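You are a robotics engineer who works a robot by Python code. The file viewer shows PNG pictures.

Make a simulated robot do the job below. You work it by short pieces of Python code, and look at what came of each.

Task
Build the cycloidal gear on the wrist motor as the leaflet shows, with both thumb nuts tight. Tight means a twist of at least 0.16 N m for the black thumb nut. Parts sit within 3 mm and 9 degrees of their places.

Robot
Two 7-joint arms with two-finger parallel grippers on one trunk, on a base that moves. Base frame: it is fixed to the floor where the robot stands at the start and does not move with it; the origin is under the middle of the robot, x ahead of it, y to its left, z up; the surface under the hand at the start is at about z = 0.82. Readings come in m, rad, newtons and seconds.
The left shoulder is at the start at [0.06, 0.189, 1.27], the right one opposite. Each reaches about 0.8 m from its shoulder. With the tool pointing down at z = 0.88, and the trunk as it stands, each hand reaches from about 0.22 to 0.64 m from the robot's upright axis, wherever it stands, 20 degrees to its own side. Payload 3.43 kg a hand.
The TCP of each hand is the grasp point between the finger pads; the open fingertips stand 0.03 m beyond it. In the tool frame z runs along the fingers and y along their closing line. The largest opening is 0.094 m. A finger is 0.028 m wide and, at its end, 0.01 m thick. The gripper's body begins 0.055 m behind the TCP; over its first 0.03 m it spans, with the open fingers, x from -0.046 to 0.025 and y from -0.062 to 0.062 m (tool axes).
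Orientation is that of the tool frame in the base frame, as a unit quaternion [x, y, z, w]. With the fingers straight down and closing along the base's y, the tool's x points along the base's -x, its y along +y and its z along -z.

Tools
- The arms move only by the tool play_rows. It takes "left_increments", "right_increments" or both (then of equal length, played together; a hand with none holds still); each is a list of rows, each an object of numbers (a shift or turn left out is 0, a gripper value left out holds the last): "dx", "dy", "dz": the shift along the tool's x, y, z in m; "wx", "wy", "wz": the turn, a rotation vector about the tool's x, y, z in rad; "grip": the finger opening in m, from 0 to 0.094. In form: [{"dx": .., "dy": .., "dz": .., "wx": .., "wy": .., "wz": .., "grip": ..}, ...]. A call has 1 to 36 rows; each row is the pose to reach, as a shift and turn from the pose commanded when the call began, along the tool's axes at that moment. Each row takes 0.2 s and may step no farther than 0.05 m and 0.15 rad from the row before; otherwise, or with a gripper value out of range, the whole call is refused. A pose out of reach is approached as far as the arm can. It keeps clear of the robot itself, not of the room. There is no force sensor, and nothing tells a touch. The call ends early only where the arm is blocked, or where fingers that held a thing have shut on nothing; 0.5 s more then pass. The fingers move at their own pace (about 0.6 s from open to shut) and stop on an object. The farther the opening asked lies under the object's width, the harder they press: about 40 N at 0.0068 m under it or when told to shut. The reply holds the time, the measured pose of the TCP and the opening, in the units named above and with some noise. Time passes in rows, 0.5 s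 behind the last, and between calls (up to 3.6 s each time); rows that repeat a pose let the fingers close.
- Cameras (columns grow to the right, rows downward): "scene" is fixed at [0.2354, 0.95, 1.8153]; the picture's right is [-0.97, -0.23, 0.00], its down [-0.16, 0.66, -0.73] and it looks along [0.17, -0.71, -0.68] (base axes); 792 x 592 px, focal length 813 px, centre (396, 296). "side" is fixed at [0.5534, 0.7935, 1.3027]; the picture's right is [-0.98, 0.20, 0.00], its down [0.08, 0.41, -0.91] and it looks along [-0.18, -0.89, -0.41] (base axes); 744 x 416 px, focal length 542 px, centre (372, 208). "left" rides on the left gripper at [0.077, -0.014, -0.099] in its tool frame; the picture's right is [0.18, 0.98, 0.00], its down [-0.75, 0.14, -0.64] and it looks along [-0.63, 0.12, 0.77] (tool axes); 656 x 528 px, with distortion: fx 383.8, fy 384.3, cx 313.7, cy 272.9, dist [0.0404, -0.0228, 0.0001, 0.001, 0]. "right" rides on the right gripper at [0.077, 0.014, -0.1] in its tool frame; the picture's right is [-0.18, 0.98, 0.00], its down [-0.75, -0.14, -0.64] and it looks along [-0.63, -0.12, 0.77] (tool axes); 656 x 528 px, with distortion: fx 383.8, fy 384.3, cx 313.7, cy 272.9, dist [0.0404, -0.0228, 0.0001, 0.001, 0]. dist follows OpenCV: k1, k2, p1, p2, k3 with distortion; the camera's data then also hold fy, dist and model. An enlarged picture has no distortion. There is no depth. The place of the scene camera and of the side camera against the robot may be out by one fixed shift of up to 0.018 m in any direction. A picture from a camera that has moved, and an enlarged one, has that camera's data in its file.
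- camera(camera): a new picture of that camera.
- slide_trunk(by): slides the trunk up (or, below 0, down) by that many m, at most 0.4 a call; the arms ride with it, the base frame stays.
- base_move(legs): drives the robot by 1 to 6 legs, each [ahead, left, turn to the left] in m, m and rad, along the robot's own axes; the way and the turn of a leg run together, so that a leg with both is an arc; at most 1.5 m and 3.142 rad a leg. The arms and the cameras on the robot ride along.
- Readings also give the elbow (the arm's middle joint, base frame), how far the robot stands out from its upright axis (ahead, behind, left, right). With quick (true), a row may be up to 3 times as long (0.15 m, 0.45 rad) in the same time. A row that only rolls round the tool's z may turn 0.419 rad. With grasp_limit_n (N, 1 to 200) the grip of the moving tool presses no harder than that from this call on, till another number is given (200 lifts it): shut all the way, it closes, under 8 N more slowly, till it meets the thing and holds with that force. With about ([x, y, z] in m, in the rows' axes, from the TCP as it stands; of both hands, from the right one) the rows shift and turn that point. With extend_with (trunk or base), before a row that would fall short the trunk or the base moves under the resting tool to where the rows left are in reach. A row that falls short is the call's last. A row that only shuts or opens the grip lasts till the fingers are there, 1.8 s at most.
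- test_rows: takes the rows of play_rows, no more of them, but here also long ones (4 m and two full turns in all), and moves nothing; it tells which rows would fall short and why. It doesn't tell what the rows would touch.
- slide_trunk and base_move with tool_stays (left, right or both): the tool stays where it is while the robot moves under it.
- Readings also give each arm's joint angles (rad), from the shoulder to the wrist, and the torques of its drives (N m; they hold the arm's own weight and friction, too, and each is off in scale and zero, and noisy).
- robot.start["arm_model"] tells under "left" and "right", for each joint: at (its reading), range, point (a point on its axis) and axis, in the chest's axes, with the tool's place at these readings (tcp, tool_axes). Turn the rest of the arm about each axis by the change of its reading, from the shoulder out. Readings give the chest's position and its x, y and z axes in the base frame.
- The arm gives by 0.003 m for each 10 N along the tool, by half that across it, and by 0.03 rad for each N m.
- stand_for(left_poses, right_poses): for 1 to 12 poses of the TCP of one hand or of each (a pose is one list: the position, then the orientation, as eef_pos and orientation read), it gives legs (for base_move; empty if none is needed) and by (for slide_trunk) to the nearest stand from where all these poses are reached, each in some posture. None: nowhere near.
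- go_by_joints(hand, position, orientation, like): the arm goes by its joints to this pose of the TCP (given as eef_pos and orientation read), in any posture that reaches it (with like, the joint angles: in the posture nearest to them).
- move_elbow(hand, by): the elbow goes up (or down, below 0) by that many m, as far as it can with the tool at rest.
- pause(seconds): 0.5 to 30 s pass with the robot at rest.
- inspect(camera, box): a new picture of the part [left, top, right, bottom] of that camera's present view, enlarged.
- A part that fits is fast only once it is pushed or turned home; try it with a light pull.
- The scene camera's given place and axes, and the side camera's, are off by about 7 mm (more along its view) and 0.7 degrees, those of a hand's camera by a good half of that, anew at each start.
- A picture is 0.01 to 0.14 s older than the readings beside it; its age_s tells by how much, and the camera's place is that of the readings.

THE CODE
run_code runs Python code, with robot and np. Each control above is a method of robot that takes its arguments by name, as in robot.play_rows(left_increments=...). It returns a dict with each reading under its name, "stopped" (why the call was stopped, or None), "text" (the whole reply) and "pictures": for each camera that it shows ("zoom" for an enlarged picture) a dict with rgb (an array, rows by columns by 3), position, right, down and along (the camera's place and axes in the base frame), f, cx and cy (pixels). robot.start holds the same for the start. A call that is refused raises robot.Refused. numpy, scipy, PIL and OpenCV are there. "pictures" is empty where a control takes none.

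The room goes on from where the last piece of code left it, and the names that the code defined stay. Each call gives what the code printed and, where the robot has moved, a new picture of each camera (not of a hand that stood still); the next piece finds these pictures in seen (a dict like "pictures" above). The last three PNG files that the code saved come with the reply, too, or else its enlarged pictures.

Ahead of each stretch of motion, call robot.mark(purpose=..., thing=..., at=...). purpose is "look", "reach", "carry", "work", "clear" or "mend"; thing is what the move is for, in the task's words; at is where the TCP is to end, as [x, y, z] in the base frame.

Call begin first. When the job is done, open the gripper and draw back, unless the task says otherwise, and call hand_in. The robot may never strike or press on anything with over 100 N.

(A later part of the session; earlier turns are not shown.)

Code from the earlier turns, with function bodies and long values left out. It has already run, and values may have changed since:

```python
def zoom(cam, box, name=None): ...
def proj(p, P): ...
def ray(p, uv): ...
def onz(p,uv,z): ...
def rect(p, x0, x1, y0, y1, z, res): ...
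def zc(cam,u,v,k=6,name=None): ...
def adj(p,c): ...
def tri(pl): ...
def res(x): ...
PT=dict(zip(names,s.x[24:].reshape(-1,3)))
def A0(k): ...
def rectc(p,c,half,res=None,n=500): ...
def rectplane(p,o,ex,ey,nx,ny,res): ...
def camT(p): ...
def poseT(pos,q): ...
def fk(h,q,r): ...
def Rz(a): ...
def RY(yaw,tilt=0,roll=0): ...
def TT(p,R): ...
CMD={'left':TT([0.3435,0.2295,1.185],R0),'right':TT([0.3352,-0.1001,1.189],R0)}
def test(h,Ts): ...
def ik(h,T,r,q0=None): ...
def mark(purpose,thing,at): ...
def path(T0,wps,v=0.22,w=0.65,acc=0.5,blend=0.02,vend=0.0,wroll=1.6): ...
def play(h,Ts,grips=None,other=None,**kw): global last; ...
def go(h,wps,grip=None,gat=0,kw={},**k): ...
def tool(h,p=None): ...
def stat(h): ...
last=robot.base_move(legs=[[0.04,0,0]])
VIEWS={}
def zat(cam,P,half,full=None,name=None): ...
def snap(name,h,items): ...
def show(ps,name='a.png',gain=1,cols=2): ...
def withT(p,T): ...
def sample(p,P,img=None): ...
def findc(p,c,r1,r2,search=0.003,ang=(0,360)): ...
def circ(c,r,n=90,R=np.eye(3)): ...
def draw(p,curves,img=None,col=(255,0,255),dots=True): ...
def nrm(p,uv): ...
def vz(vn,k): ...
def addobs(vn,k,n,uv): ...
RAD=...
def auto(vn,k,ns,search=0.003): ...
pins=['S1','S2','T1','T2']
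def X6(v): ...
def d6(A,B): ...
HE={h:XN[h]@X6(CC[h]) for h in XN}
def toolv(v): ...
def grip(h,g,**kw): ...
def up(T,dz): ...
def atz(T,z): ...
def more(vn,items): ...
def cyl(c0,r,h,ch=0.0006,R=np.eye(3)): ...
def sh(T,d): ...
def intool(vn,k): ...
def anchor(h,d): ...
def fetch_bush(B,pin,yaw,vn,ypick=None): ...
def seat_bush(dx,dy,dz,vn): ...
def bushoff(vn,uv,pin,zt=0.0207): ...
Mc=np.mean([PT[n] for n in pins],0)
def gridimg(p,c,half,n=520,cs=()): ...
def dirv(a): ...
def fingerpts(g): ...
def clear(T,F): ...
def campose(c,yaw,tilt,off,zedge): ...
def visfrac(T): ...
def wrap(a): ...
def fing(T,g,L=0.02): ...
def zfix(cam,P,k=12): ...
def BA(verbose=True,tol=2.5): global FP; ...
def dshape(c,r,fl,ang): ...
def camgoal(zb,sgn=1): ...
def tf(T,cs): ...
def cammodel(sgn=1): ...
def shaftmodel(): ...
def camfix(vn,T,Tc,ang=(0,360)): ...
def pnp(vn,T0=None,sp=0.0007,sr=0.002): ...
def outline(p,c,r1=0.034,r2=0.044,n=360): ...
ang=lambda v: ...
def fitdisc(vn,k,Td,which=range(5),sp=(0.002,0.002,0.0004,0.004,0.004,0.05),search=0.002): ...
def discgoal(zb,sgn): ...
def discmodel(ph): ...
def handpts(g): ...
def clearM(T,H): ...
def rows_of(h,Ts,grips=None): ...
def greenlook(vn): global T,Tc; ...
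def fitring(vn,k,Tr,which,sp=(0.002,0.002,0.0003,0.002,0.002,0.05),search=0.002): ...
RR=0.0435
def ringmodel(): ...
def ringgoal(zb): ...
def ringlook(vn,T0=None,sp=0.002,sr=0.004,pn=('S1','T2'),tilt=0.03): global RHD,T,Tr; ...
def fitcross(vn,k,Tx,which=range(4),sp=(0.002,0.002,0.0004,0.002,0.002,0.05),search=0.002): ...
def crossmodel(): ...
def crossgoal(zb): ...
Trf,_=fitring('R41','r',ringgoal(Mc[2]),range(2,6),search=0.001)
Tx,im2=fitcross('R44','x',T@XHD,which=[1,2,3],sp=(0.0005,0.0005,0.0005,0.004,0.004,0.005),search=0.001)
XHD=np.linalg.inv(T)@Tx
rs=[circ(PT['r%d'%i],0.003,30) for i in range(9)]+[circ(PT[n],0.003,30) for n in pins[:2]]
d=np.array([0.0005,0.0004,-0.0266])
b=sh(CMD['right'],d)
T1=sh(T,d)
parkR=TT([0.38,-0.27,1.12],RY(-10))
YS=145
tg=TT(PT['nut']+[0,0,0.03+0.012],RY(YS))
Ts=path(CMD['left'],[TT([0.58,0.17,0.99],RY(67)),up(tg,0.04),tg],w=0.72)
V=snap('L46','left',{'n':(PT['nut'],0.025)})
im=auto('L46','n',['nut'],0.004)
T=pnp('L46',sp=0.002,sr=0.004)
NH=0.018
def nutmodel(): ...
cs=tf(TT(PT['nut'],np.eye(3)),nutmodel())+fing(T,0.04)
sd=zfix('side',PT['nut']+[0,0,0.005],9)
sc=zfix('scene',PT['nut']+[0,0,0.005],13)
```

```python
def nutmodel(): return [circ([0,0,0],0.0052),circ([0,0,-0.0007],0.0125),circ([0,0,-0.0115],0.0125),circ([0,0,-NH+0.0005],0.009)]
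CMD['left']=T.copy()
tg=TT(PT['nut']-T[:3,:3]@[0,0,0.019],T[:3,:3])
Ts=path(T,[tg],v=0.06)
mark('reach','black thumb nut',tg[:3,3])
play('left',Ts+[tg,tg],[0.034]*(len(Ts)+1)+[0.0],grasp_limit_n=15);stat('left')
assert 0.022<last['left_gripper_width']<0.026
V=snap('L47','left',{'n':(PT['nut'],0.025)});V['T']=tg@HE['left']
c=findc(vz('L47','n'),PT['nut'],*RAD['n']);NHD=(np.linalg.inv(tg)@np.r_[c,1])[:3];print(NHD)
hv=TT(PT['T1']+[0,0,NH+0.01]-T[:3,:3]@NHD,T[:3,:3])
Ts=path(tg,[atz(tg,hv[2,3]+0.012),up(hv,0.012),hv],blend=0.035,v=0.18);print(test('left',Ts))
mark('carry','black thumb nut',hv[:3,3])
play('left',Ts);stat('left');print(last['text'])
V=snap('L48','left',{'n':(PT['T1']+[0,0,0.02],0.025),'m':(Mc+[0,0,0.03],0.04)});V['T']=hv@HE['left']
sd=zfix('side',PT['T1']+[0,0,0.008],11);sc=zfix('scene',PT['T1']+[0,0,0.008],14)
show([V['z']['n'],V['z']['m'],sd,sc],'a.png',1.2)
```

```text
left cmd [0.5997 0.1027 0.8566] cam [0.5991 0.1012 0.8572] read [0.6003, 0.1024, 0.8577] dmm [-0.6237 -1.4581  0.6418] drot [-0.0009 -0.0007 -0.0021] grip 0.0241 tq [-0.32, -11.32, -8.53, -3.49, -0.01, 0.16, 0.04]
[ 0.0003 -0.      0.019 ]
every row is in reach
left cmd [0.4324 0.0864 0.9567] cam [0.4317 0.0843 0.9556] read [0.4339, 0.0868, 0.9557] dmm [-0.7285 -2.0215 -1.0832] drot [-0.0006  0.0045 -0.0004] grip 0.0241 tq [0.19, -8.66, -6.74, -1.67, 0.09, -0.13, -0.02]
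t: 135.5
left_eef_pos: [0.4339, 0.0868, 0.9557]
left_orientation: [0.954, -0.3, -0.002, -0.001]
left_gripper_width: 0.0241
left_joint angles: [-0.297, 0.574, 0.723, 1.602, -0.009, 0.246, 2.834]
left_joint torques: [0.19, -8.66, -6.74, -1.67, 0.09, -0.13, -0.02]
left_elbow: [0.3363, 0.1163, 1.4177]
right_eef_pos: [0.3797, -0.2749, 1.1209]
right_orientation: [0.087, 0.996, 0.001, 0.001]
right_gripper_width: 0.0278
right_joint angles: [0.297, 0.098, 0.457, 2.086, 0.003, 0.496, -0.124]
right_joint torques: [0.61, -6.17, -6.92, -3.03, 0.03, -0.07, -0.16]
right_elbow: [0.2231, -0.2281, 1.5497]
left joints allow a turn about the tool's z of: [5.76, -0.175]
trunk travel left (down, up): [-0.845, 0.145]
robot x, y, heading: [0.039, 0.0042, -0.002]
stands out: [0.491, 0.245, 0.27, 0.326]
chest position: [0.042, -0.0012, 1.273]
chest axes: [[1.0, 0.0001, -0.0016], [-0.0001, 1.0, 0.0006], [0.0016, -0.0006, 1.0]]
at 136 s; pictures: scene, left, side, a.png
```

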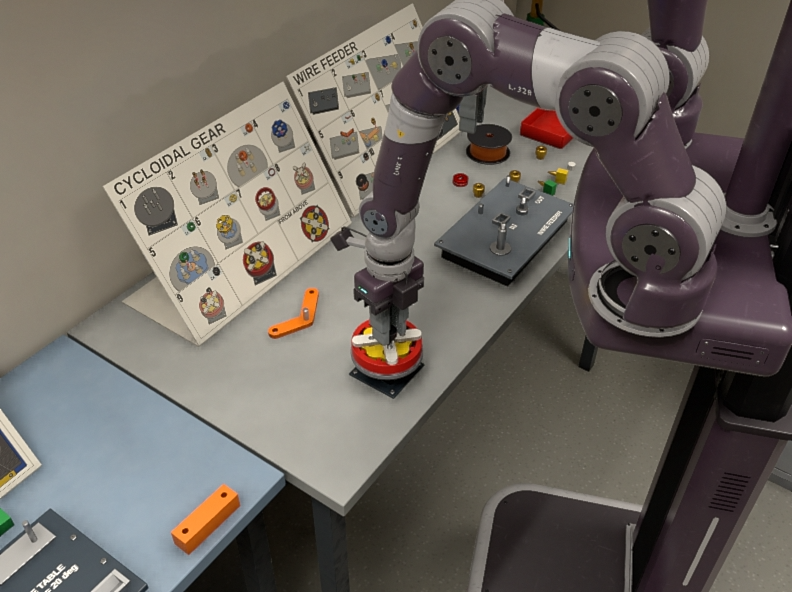

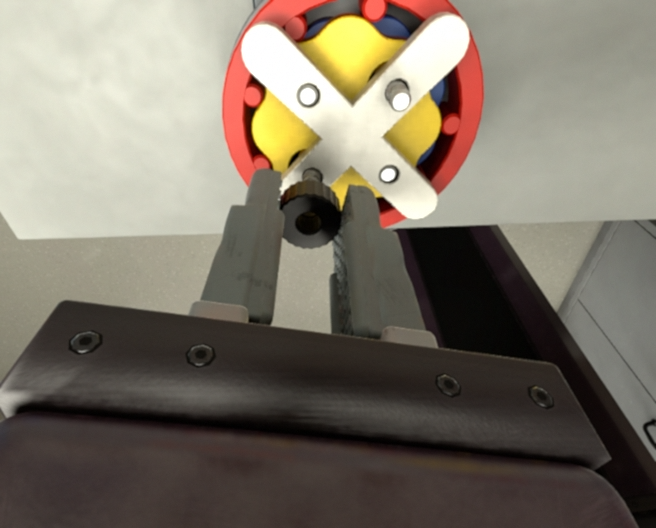

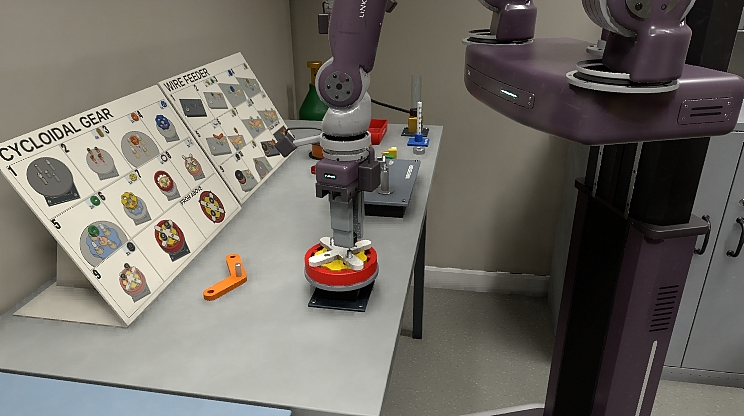

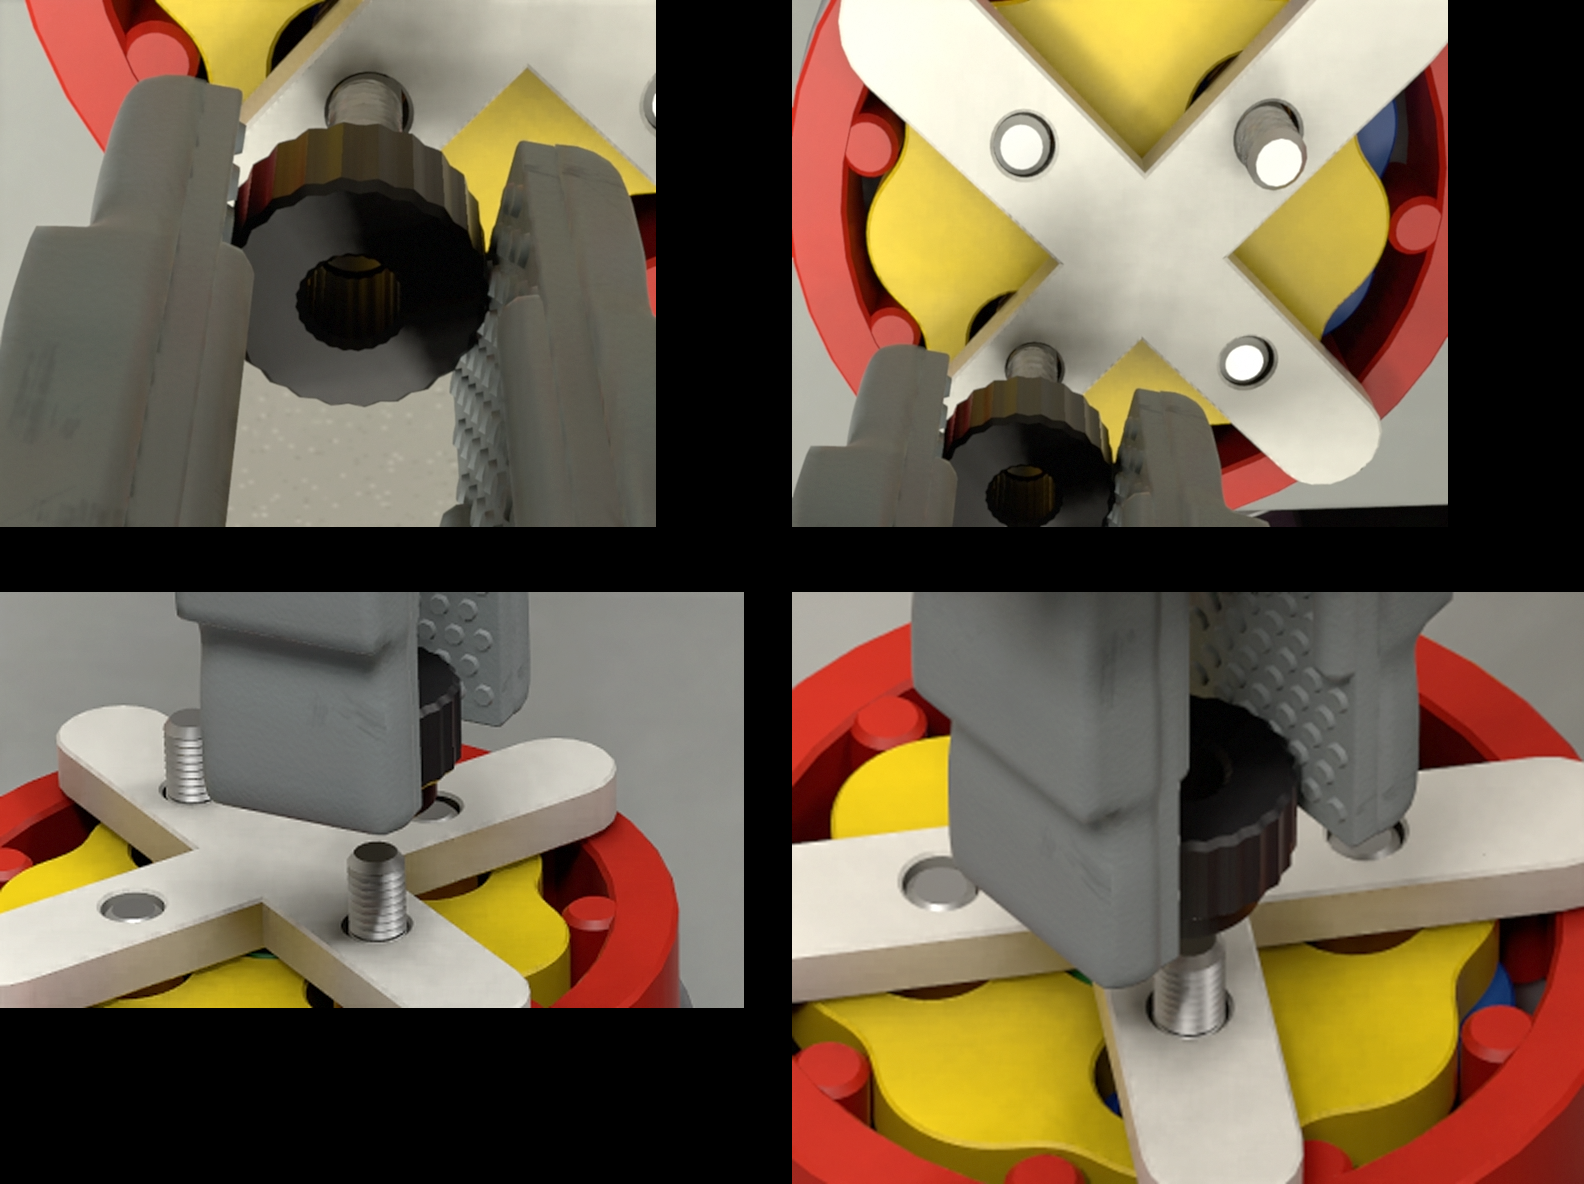

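```python
im=auto('L48','m',['S1','S2','T2']);T=pnp('L48',sp=0.002,sr=0.004)
nt=(T@np.r_[NHD,1])[:3];e=nt-[0,0,NH]-PT['T1'];print(e*1000,T[:3,2])
CMD['left']=T.copy()
b=sh(T,-e-[0,0,0.004])
mark('carry','black thumb nut',b[:3,3])
go('left',[up(b,0.008),b],v=0.015,blend=0.002);stat('left')
def nutlook(vn,h,stud,lm,sp=0.001,sr=0.003,pic=True):
    global T
    V=snap(vn,h,{'n':(PT[stud]+[0,0,0.008],0.025),'m':(Mc+[0,0,0.03],0.045)});V['T']=CMD[h]@HE[h]
    im=auto(vn,'m',lm);T=pnp(vn,sp=sp,sr=sr)
    nt=(T@np.r_[NHD,1])[:3];print('nut bottom - stud top',(nt-[0,0,NH]-PT[stud])*1000)
    cs=tf(TT(nt,np.eye(3)),nutmodel())
    sd=zfix('side',PT[stud],11);sc=zfix('scene',PT[stud],14)
    show([draw(vz(vn,'n'),cs),im,draw(sd,cs),draw(sc,cs)],'a.png',1.3)
nutlook('L49','left','T1',['S1','S2','T2'])
```

```text
L48 S1 [-1.0747 -0.3327]
L48 S2 [-1.0009 -0.2308]
L48 T2 [-1.0934 -0.382 ]
pnp [ 1.0355  0.3657 -0.6278 -0.6924  4.0342  0.212 ] res [-0.1  0.3 -0.  -0.2  0.1 -0.1]
[0.9589 0.3527 9.3711] [-0.0021  0.0038 -1.    ]
left cmd [0.4325 0.0864 0.9427] cam [0.4319 0.0829 0.9437] read [0.4325, 0.0873, 0.9438] dmm [-0.5781 -3.4974  1.0563] drot [-0.0019  0.0019  0.0003] grip 0.0241 tq [-0.62, -8.01, -6.85, -1.54, 0.02, 0.06, 0.02]
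L49 S1 [1.1177 0.3443]
L49 S2 [0.6526 0.1613]
L49 T2 [0.8287 0.4747]
pnp [-0.2879 -0.3259  1.3298 -0.998   1.1541  0.3258] res [-0.1  0.3 -0.2 -0.2  0.3  0. ]
nut bottom - stud top [-0.3098 -0.3448 -2.6703]
at 138 s; pictures: scene, left, side, a.png
```

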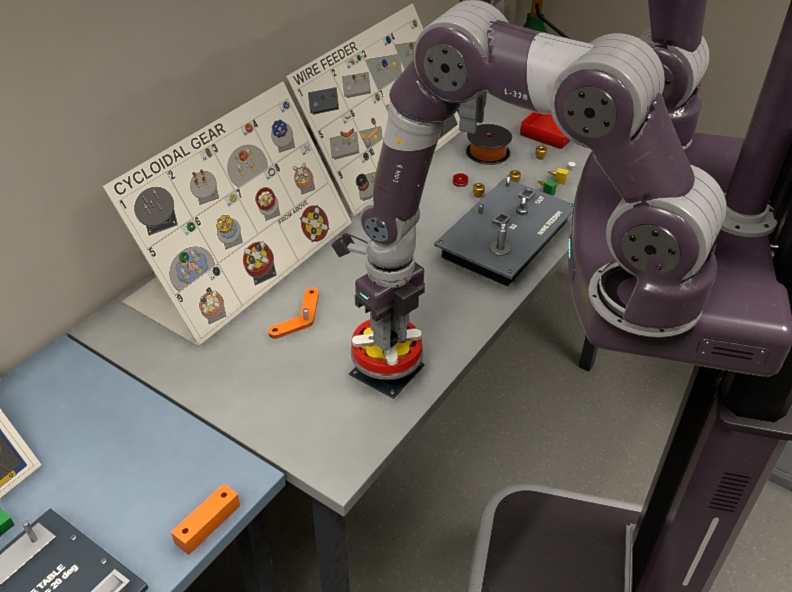

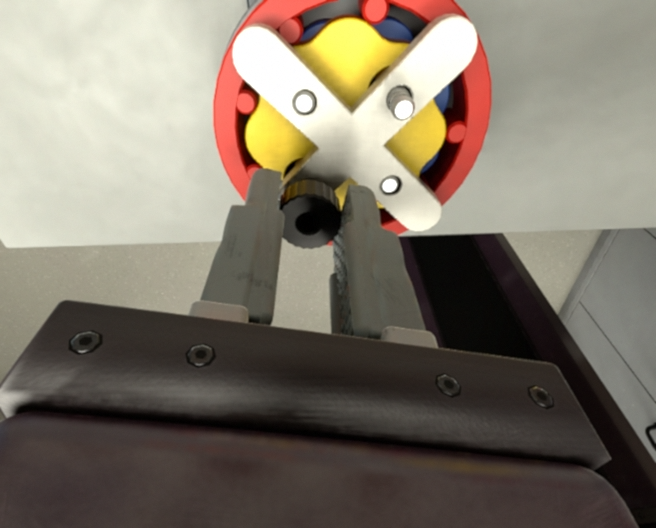

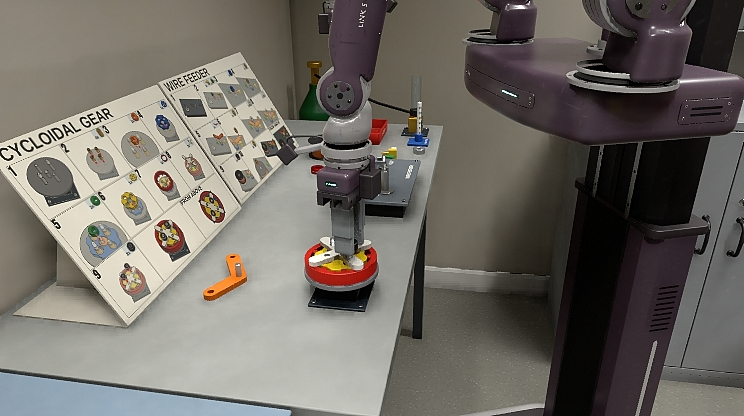

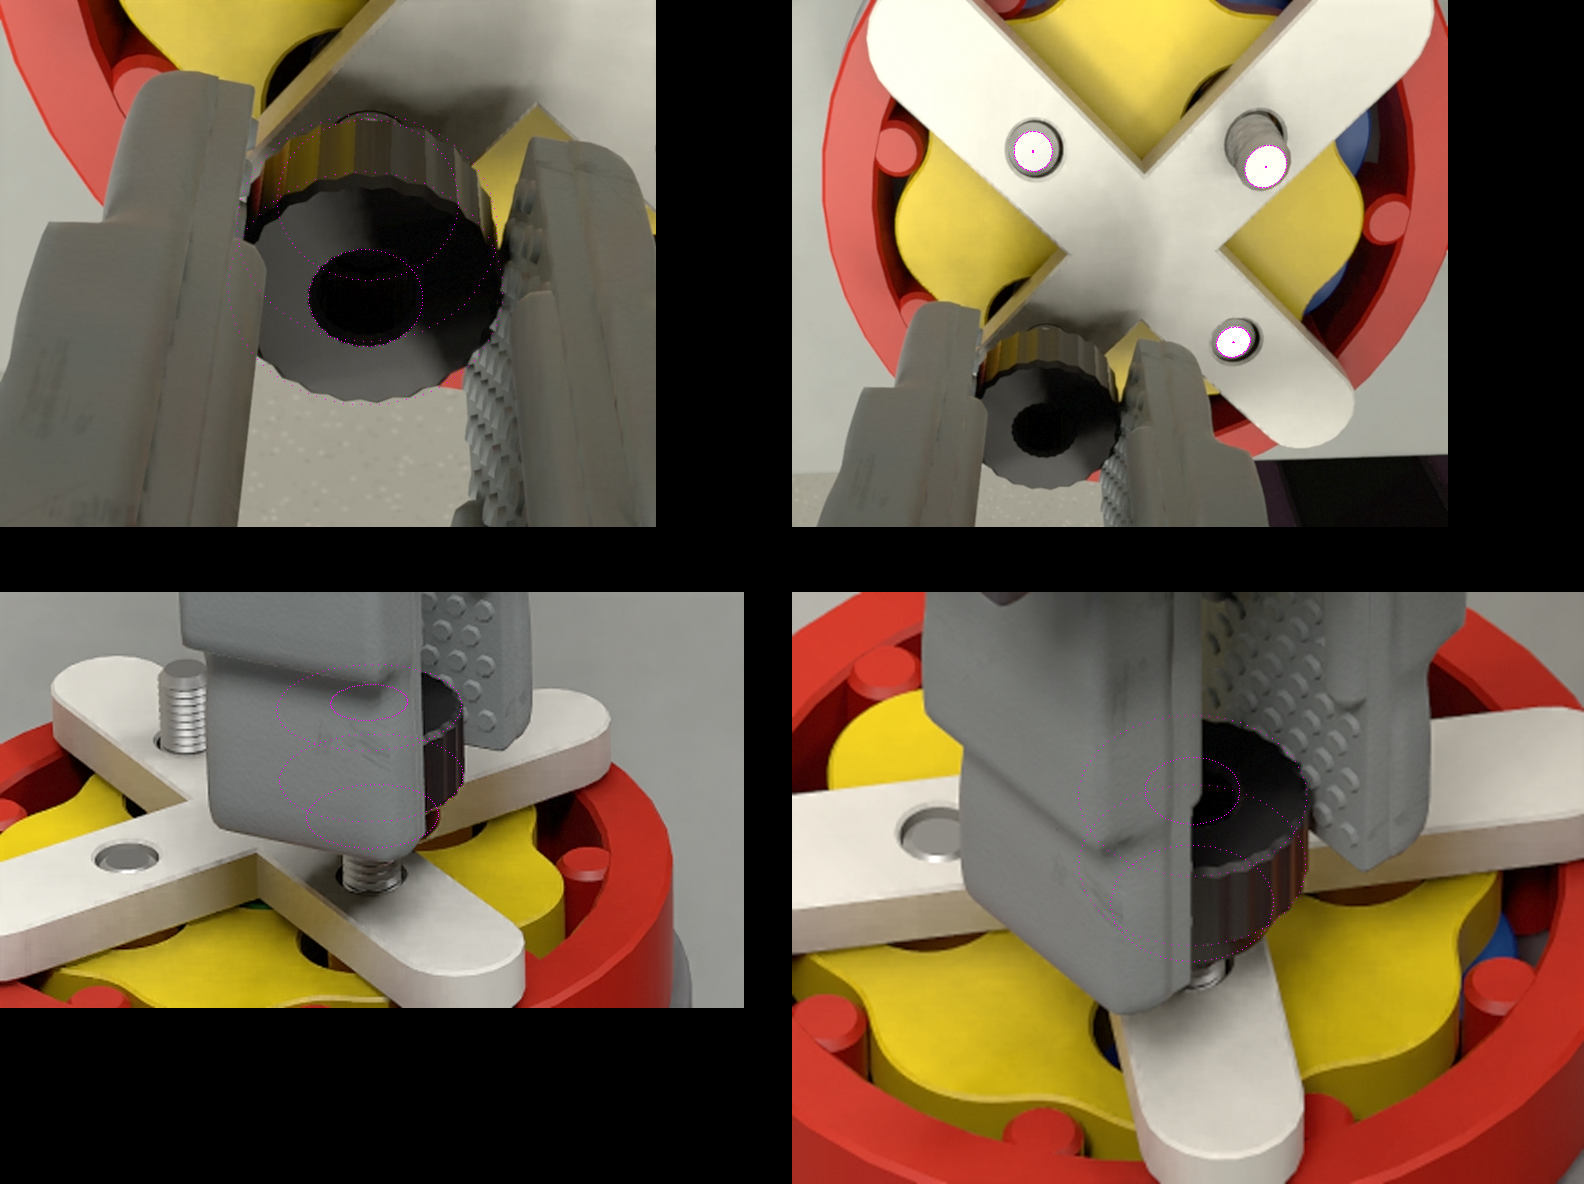

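```python
b=sh(CMD['left'],[0.0002,0.0002,-0.002])
mark('work','black thumb nut',b[:3,3])
play('left',[b]);stat('left')
def nutpose(vn,h,stud,lm):
    global T
    V=snap(vn,h,{'n':(CMD[h][:3,3]-[0,0,0.024],0.025),'m':(Mc+[0,0,0.03],0.045)});V['T']=CMD[h]@HE[h]
    im=auto(vn,'m',lm,0.004);T=pnp(vn,sp=0.002,sr=0.003)
    nt=(T@np.r_[NHD,1])[:3];print('nut bottom - stud top',(nt-[0,0,NH]-PT[stud])*1000)
    show([draw(vz(vn,'n'),tf(TT(nt,np.eye(3)),nutmodel())),im],'a.png',1.3)
nutpose('L50','left','T1',['S1','S2','T2'])
```

```text
left cmd [0.4327 0.0866 0.9407] cam [0.4324 0.085  0.9424] read [0.4312, 0.0861, 0.9436] dmm [-0.3653 -1.6275  1.7617] drot [0.0007 0.0008 0.0002] grip 0.0241 tq [-0.18, -8.33, -6.42, -1.24, 0.0, 0.07, 0.05]
L50 S1 [1.0579 0.3105]
L50 S2 [0.6697 0.1792]
L50 T2 [0.8171 0.4515]
pnp [-0.2945 -0.3655  1.2932  0.3505  1.2083  0.183 ] res [-0.4 -0.1  0.2 -0.1  0.1  0.2]
nut bottom - stud top [-0.1175 -0.1588 -4.7071]
at 138 s; pictures: scene, side, a.png
```

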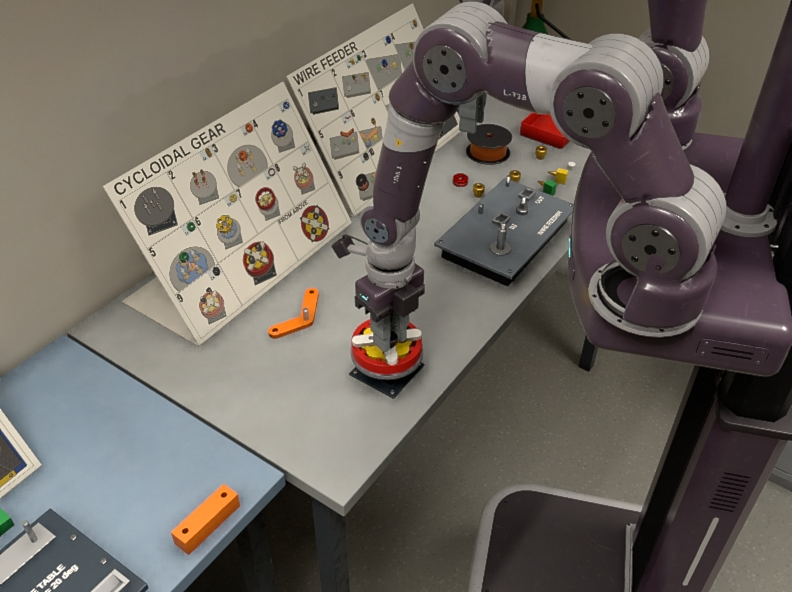

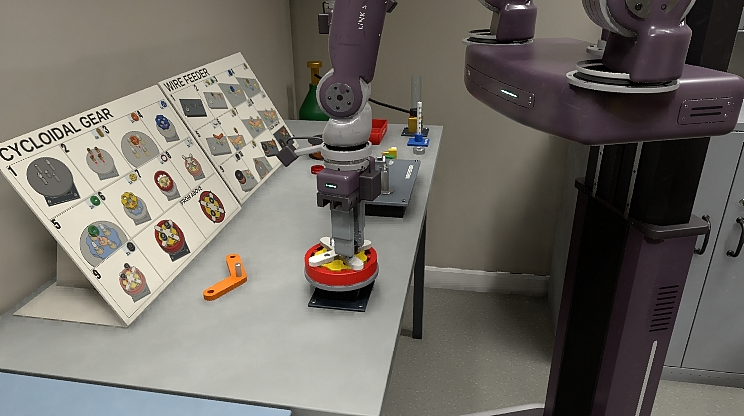

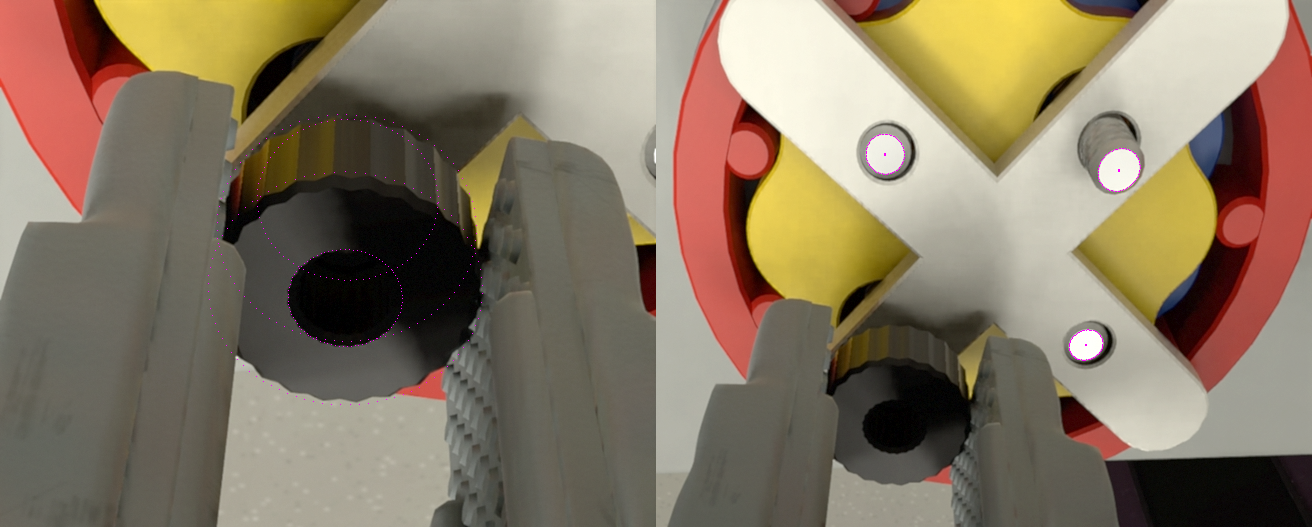

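```python
CMD['left']=T.copy()
b=sh(CMD['left'],[0.0001,0.0001,-0.005])
mark('work','black thumb nut',b[:3,3])
go('left',[b],v=0.01);stat('left')
nutpose('L51','left','T1',['S1','S2','T2'])
```

```text
left cmd [0.4325 0.0863 0.937 ] cam [0.4329 0.0855 0.9408] read [0.4327, 0.087, 0.9397] dmm [ 0.3424 -0.8427  3.8306] drot [ 0.0015 -0.     -0.0015] grip 0.0242 tq [0.06, -6.09, -4.62, -1.34, -0.03, -0.15, 0.01]
L51 S1 [ 1.51  -0.027]
L51 S2 [ 0.5988 -0.4493]
L51 T2 [0.9478 0.257 ]
pnp [ 0.2244 -0.0264  2.9872  0.4382  0.5296  0.0532] res [ 0.  -0.1 -0.2  0.1  0.1  0. ]
nut bottom - stud top [ 0.1969 -0.0768 -6.7201]
at 139 s; pictures: scene, side, a.png
```

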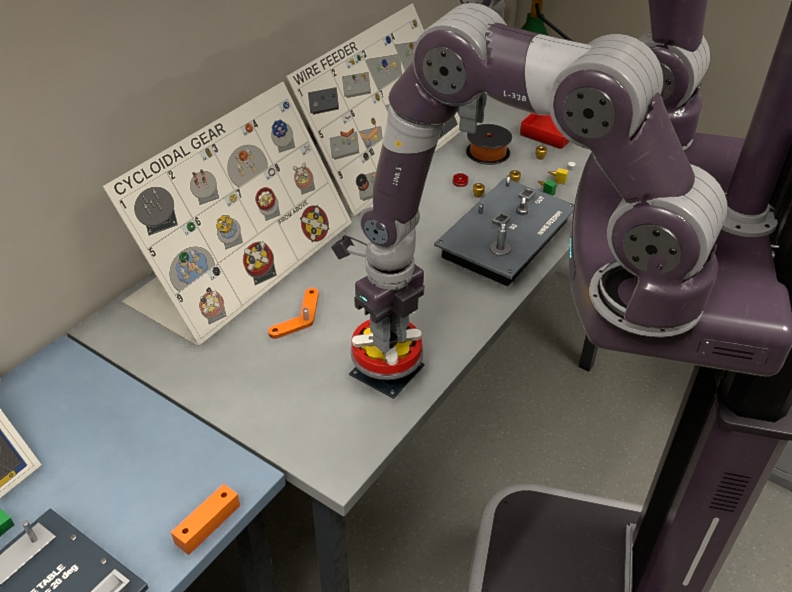

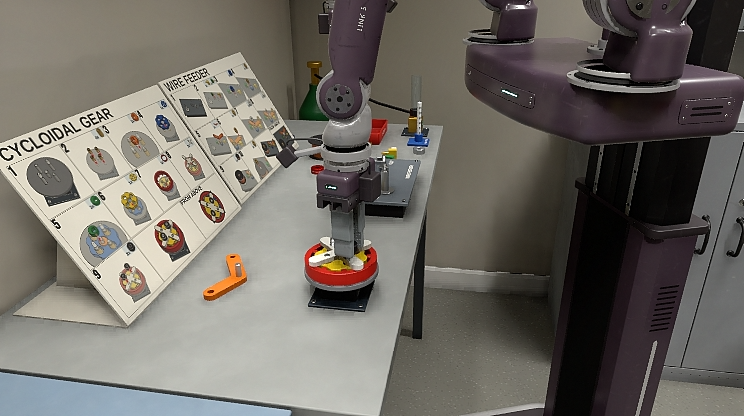

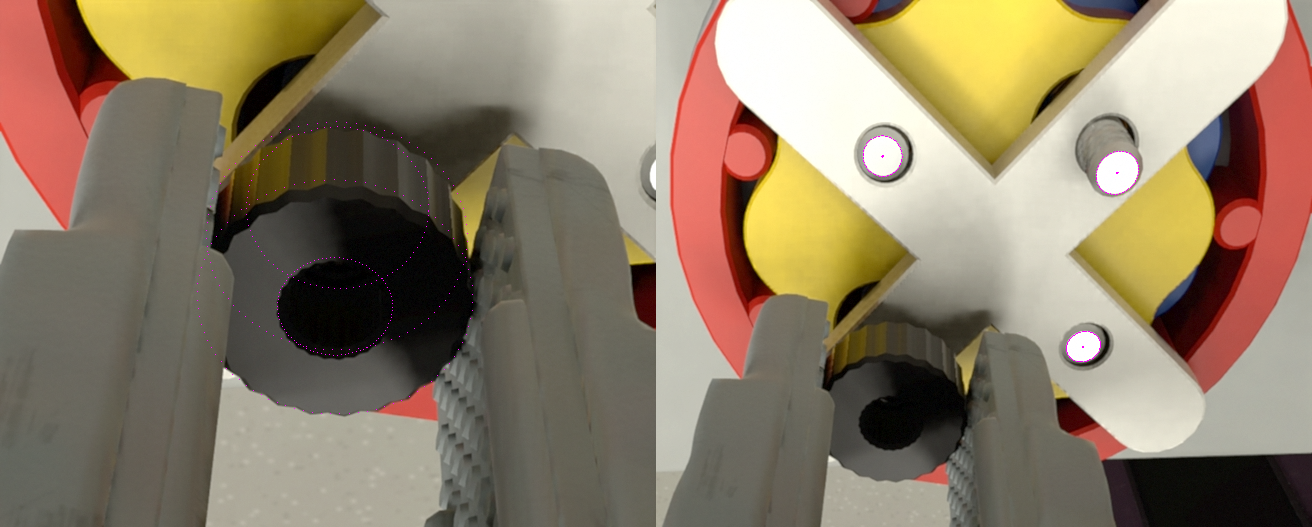

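```python
def roll(h,a,dz=0,step=0.33,grip0=None,grip1=None,**kw):
    n=max(2,int(np.ceil(abs(a)/step))+1);w=np.ones(n);w[0]=w[-1]=0.5;u=np.cumsum(w)/w.sum()
    Ts=[CMD[h]@TT([0,0,dz*x],Rz(np.degrees(a*x))) for x in u];g=[None]*n
    rows=[dict(wz=float(a*x),**({'dz':float(dz*x)} if dz else {})) for x in u]
    if grip0 is not None: rows=[dict(grip=grip0)]+rows
    if grip1 is not None: rows=rows+[dict(rows[-1],grip=grip1)]
    global last
    last=robot.play_rows(**{h+'_increments':rows},**kw);CMD[h]=Ts[-1]
    if last['stopped']:print('STOPPED',last['text'])
mark('work','black thumb nut',CMD['left'][:3,3])
roll('left',5.6);stat('left');print(last['left_joint angles'])
V=snap('L52','left',{'n':(CMD['left'][:3,3]-[0,0,0.024],0.025),'m':(Mc+[0,0,0.03],0.045)})
show([V['z']['n'],V['z']['m'],zfix('side',PT['T1'],11)],'a.png',1.3)
```

```text
left cmd [0.4325 0.0863 0.937 ] cam [0.4339 0.0837 0.9385] read [0.432, 0.0864, 0.938] dmm [ 1.4107 -2.64    1.5274] drot [ 0.002  -0.0055 -0.0033] grip 0.0238 tq [0.03, -6.9, -5.19, -1.02, 0.0, 0.09, -0.07]
[-0.302, 0.667, 0.661, 1.618, -0.035, 0.194, -2.737]
at 143 s; pictures: scene, left, side, a.png
```

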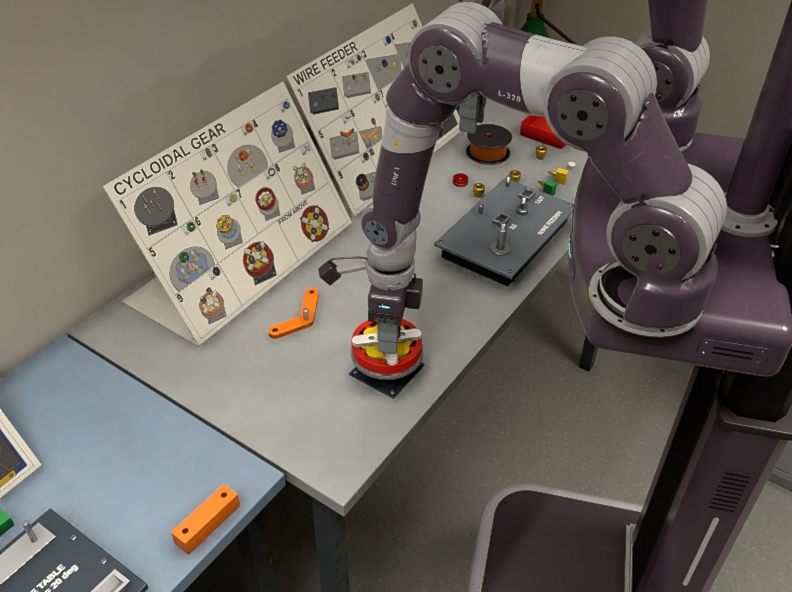

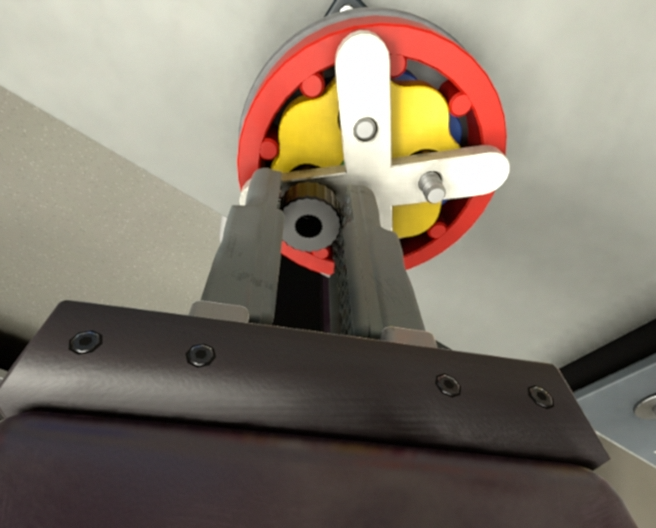

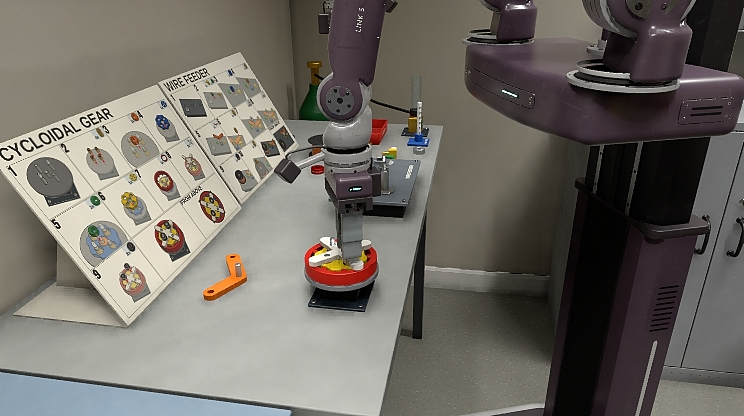

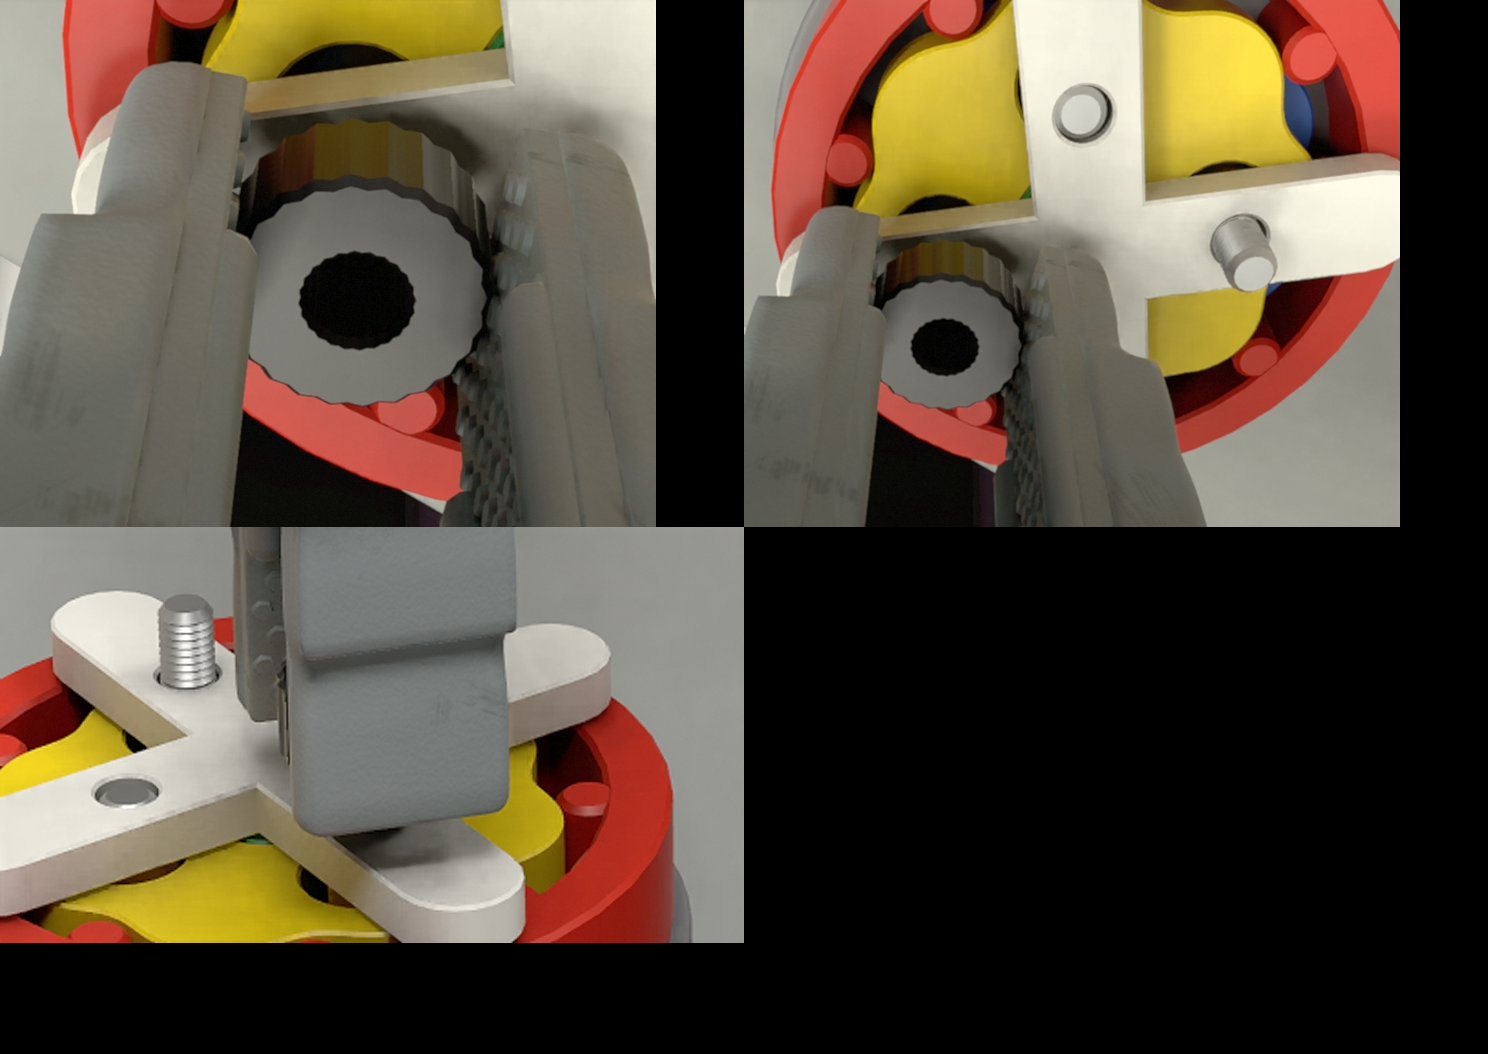

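```python
def nuth(vn,h,stud,lm,new=True):
    global T
    V=snap(vn,h,{'n':(CMD[h][:3,3]-[0,0,0.024],0.025),'m':(Mc+[0,0,0.03],0.045)}) if new else VIEWS[vn]
    V['T']=CMD[h]@HE[h];im=auto(vn,'m',lm,0.003);T=pnp(vn,sp=0.002,sr=0.003)
    p=vz(vn,'n');c=findc(p,PT[stud]*[1,1,0]+[0,0,T[2,3]-0.0185],*RAD['n'],search=0.003);d=c-p['position']
    t=(PT[stud][:2]-p['position'][:2])@d[:2]/(d[:2]@d[:2]);nt=p['position']+t*d
    print('nut bottom - stud top',(nt-[0,0,NH]-PT[stud])*1000,'in tool',(nt-T[:3,3])@T[:3,:3]*1000)
    show([draw(p,tf(TT(nt,np.eye(3)),nutmodel())),im],'a.png',1.3)
nuth('L52','left','T1',['S2','T2','r1','r7'],False)
```

```text
L52 S2 [-0.058   0.3929]
L52 T2 [0.189  0.6284]
L52 r1 [ 0.6111 -0.3193]
L52 r7 [0.6696 0.2803]
pnp [-0.0073 -0.1241  1.0659  4.5225 -1.7582 -1.8659] res [ 3.4 -3.7  3.3 -2.1 -3.3  1.8 -4.3  5.6]
nut bottom - stud top [-0.0244  0.1071 -6.9129] in tool [ 0.2664 -0.0218 17.2735]
at 143 s; pictures: a.png
```

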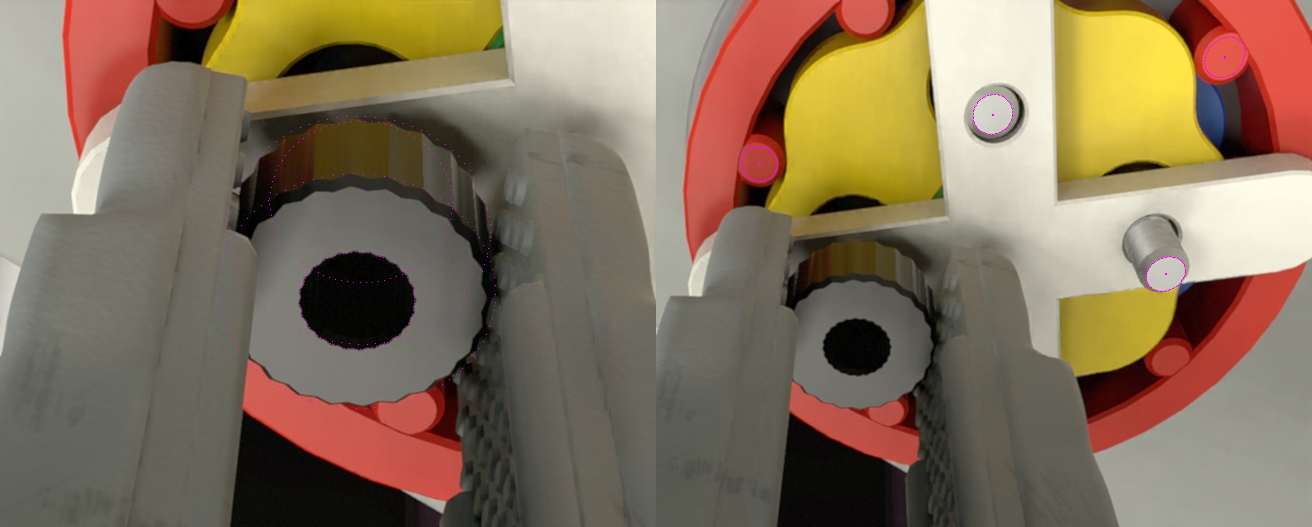

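```python
mark('work','black thumb nut',CMD['left'][:3,3])
roll('left',-5.6,step=0.41,grip0=0.033,grip1=0.0);stat('left')
nuth('L53','left','T1',['S1','S2','T2'])
c_=CMD['left'];CMD['left']=VIEWS['L51']['cmd'];nuth('L51','left','T1',['S1','S2','T2'],False);CMD['left']=c_
nuth('L53','left','T1',['S1','S2','T2'],False)
```

```text
left cmd [0.4325 0.0863 0.937 ] cam [0.4338 0.0844 0.9382] read [0.4335, 0.086, 0.9369] dmm [ 1.2518 -1.9339  1.2591] drot [-0.0024 -0.0021  0.0013] grip 0.0246 tq [0.57, -8.57, -7.42, -2.3, -0.17, -0.35, 0.13]
L53 S1 [-0.3347  0.1024]
L53 S2 [-0.3327 -0.0521]
L53 T2 [-0.3067  0.0663]
pnp [ 0.3529 -0.0136  0.3015 -1.5628 -2.4101  1.3499] res [ 0.1 -0.4 -0.2  0.4  0.   0.1]
nut bottom - stud top [ 0.0073  0.0153 -7.5313] in tool [-0.0298  0.0892 17.1268]
L51 S1 [ 1.51  -0.027]
L51 S2 [ 0.5988 -0.4493]
L51 T2 [0.9478 0.257 ]
pnp [ 0.2244 -0.0264  2.9872  0.4382  0.5296  0.0532] res [ 0.  -0.1 -0.2  0.1  0.1  0. ]
nut bottom - stud top [ 0.0044  0.0091 -6.4011] in tool [ 0.1393  0.0135 18.682 ]
L53 S1 [-0.3347  0.1024]
L53 S2 [-0.3327 -0.0521]
L53 T2 [-0.3067  0.0663]
pnp [ 0.3529 -0.0136  0.3015 -1.5628 -2.4101  1.3499] res [ 0.1 -0.4 -0.2  0.4  0.   0.1]
nut bottom - stud top [ 0.0073  0.0153 -7.5313] in tool [-0.0298  0.0892 17.1268]
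at 148 s; pictures: scene, left, side, a.png
```

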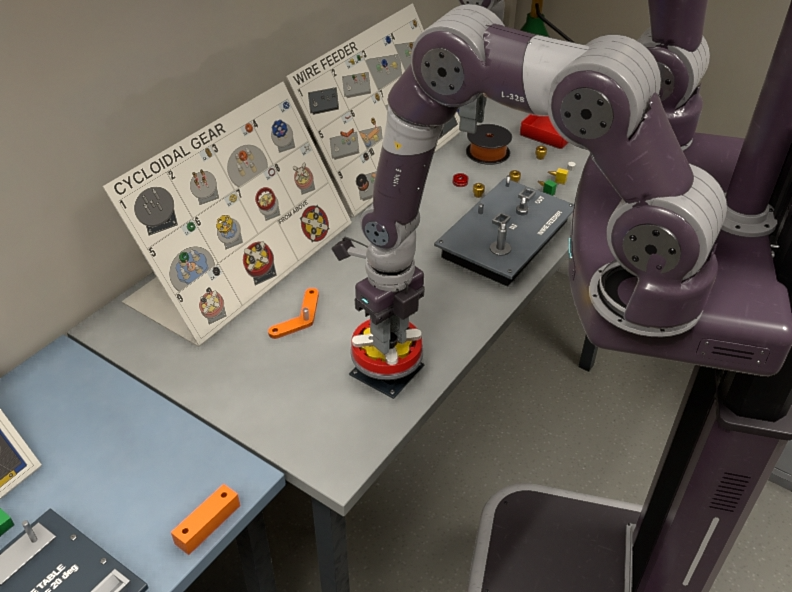

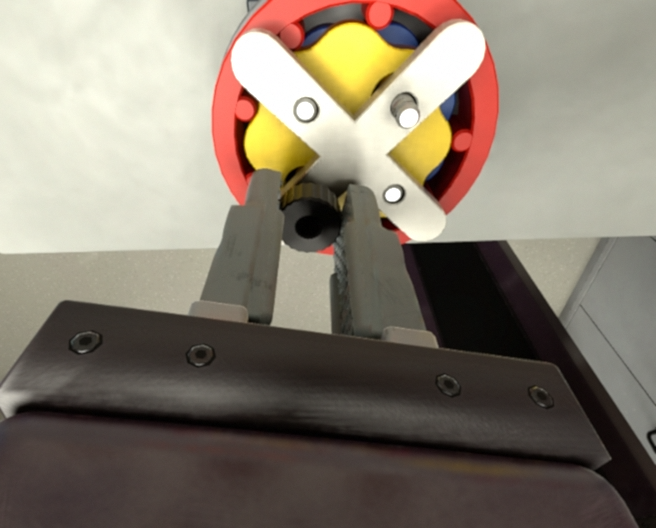

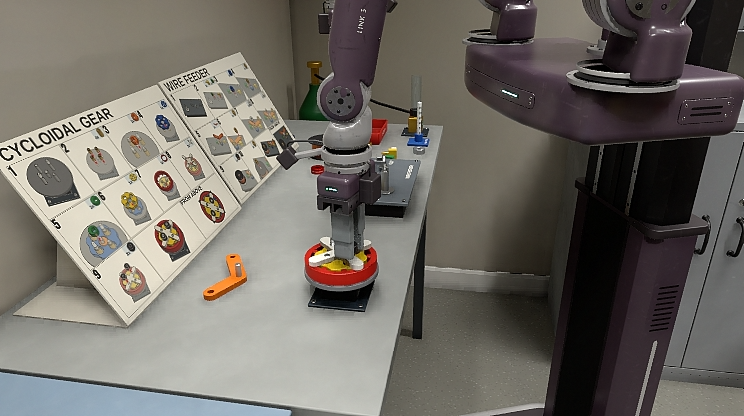

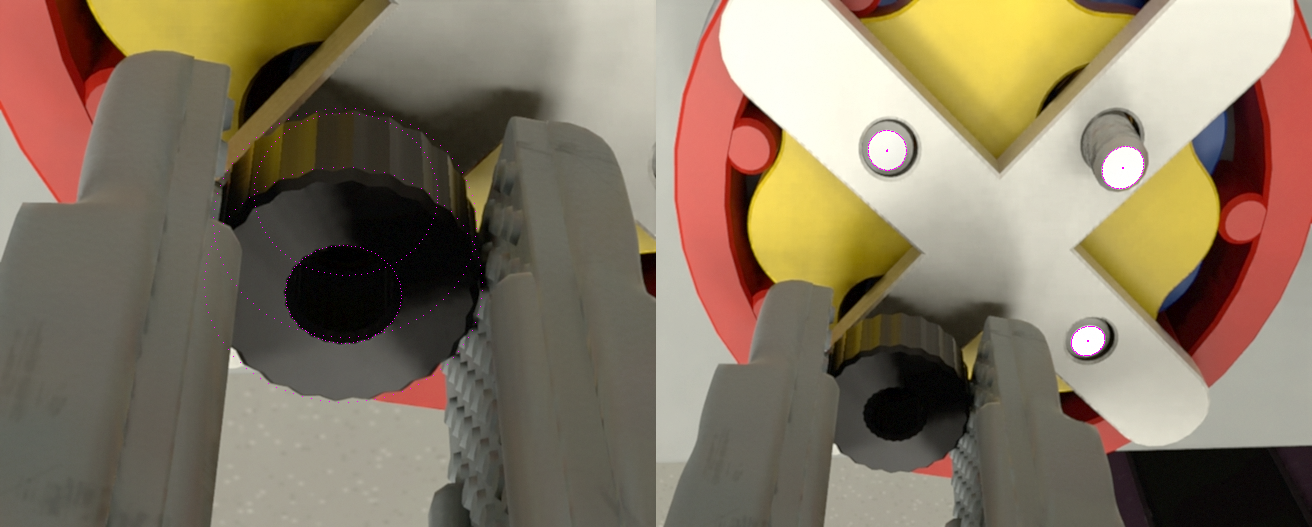

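```python
FEED=True
def stroke(h,a,**kw):
    global FEED
    if FEED:
        try: roll(h,a,dz=a*0.00125/2/np.pi,**kw);return
        except robot.Refused as e: FEED=False;print('refused',e)
    roll(h,a,**kw)
for i in range(3):
    stroke('left',5.6,step=0.38);stat('left')
    if last['stopped'] or abs(last['left_joint torques'][6])>0.2: break
    roll('left',-5.6,step=0.41,grip0=0.033,grip1=0.0)
    nuth('L54_%d'%i,'left','T1',['S1','S2','T2'])
```

```text
left cmd [0.4325 0.0863 0.9359] cam [0.4332 0.0854 0.9366] read [0.4334, 0.0869, 0.936] dmm [ 0.675  -0.9628  0.7431] drot [-0.0047 -0.0006 -0.0012] grip 0.0246 tq [0.41, -7.85, -6.69, -1.99, 0.02, -0.08, -0.01]
L54_0 S1 [ 0.4659 -0.3025]
L54_0 S2 [ 0.3044 -0.3245]
L54_0 T2 [ 0.4127 -0.2398]
pnp [-0.205   0.3301  0.3746 -1.3025 -0.0609 -0.4065] res [-0.1  0.1 -0.  -0.1  0.2  0.2]
nut bottom - stud top [-0.0173 -0.0364 -8.6129] in tool [ 0.6754  0.0895 17.1648]
left cmd [0.4325 0.0863 0.9347] cam [0.4333 0.0853 0.9351] read [0.4325, 0.0867, 0.9352] dmm [ 0.8204 -1.0559  0.3642] drot [ 0.0012 -0.0082 -0.0069] grip 0.0237 tq [0.12, -7.93, -5.8, -1.21, 0.08, 0.03, 0.04]
L54_1 S1 [-0.1308  0.17  ]
L54_1 S2 [-0.2631  0.0623]
L54_1 T2 [-0.1599  0.2025]
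pnp [ 0.3551 -0.1299  0.5125 -1.2279 -1.3814  0.7399] res [-0.2 -0.2 -0.1 -0.1  0.2  0.2]
nut bottom - stud top [-0.0203 -0.0425 -9.6788] in tool [-0.0581  0.0564 17.2575]
left cmd [0.4325 0.0863 0.9336] cam [0.4333 0.0845 0.9342] read [0.4333, 0.087, 0.9338] dmm [ 0.8045 -1.7935  0.5314] drot [ 0.0035 -0.0056 -0.0047] grip 0.0239 tq [-0.01, -7.13, -5.42, -0.86, 0.11, 0.3, 0.05]
L54_2 S1 [ 0.1235 -0.1243]
L54_2 S2 [ 0.0255 -0.0428]
L54_2 T2 [ 0.1645 -0.042 ]
pnp [ 0.0184  0.1406  0.1075 -1.3528 -0.378  -2.2738] res [-0.  -0.1 -0.1 -0.1  0.1  0.2]
nut bottom - stud top [  0.0053   0.011  -10.7075] in tool [ 0.3798  0.0156 16.7654]
at 174 s; pictures: scene, left, side, a.png
```

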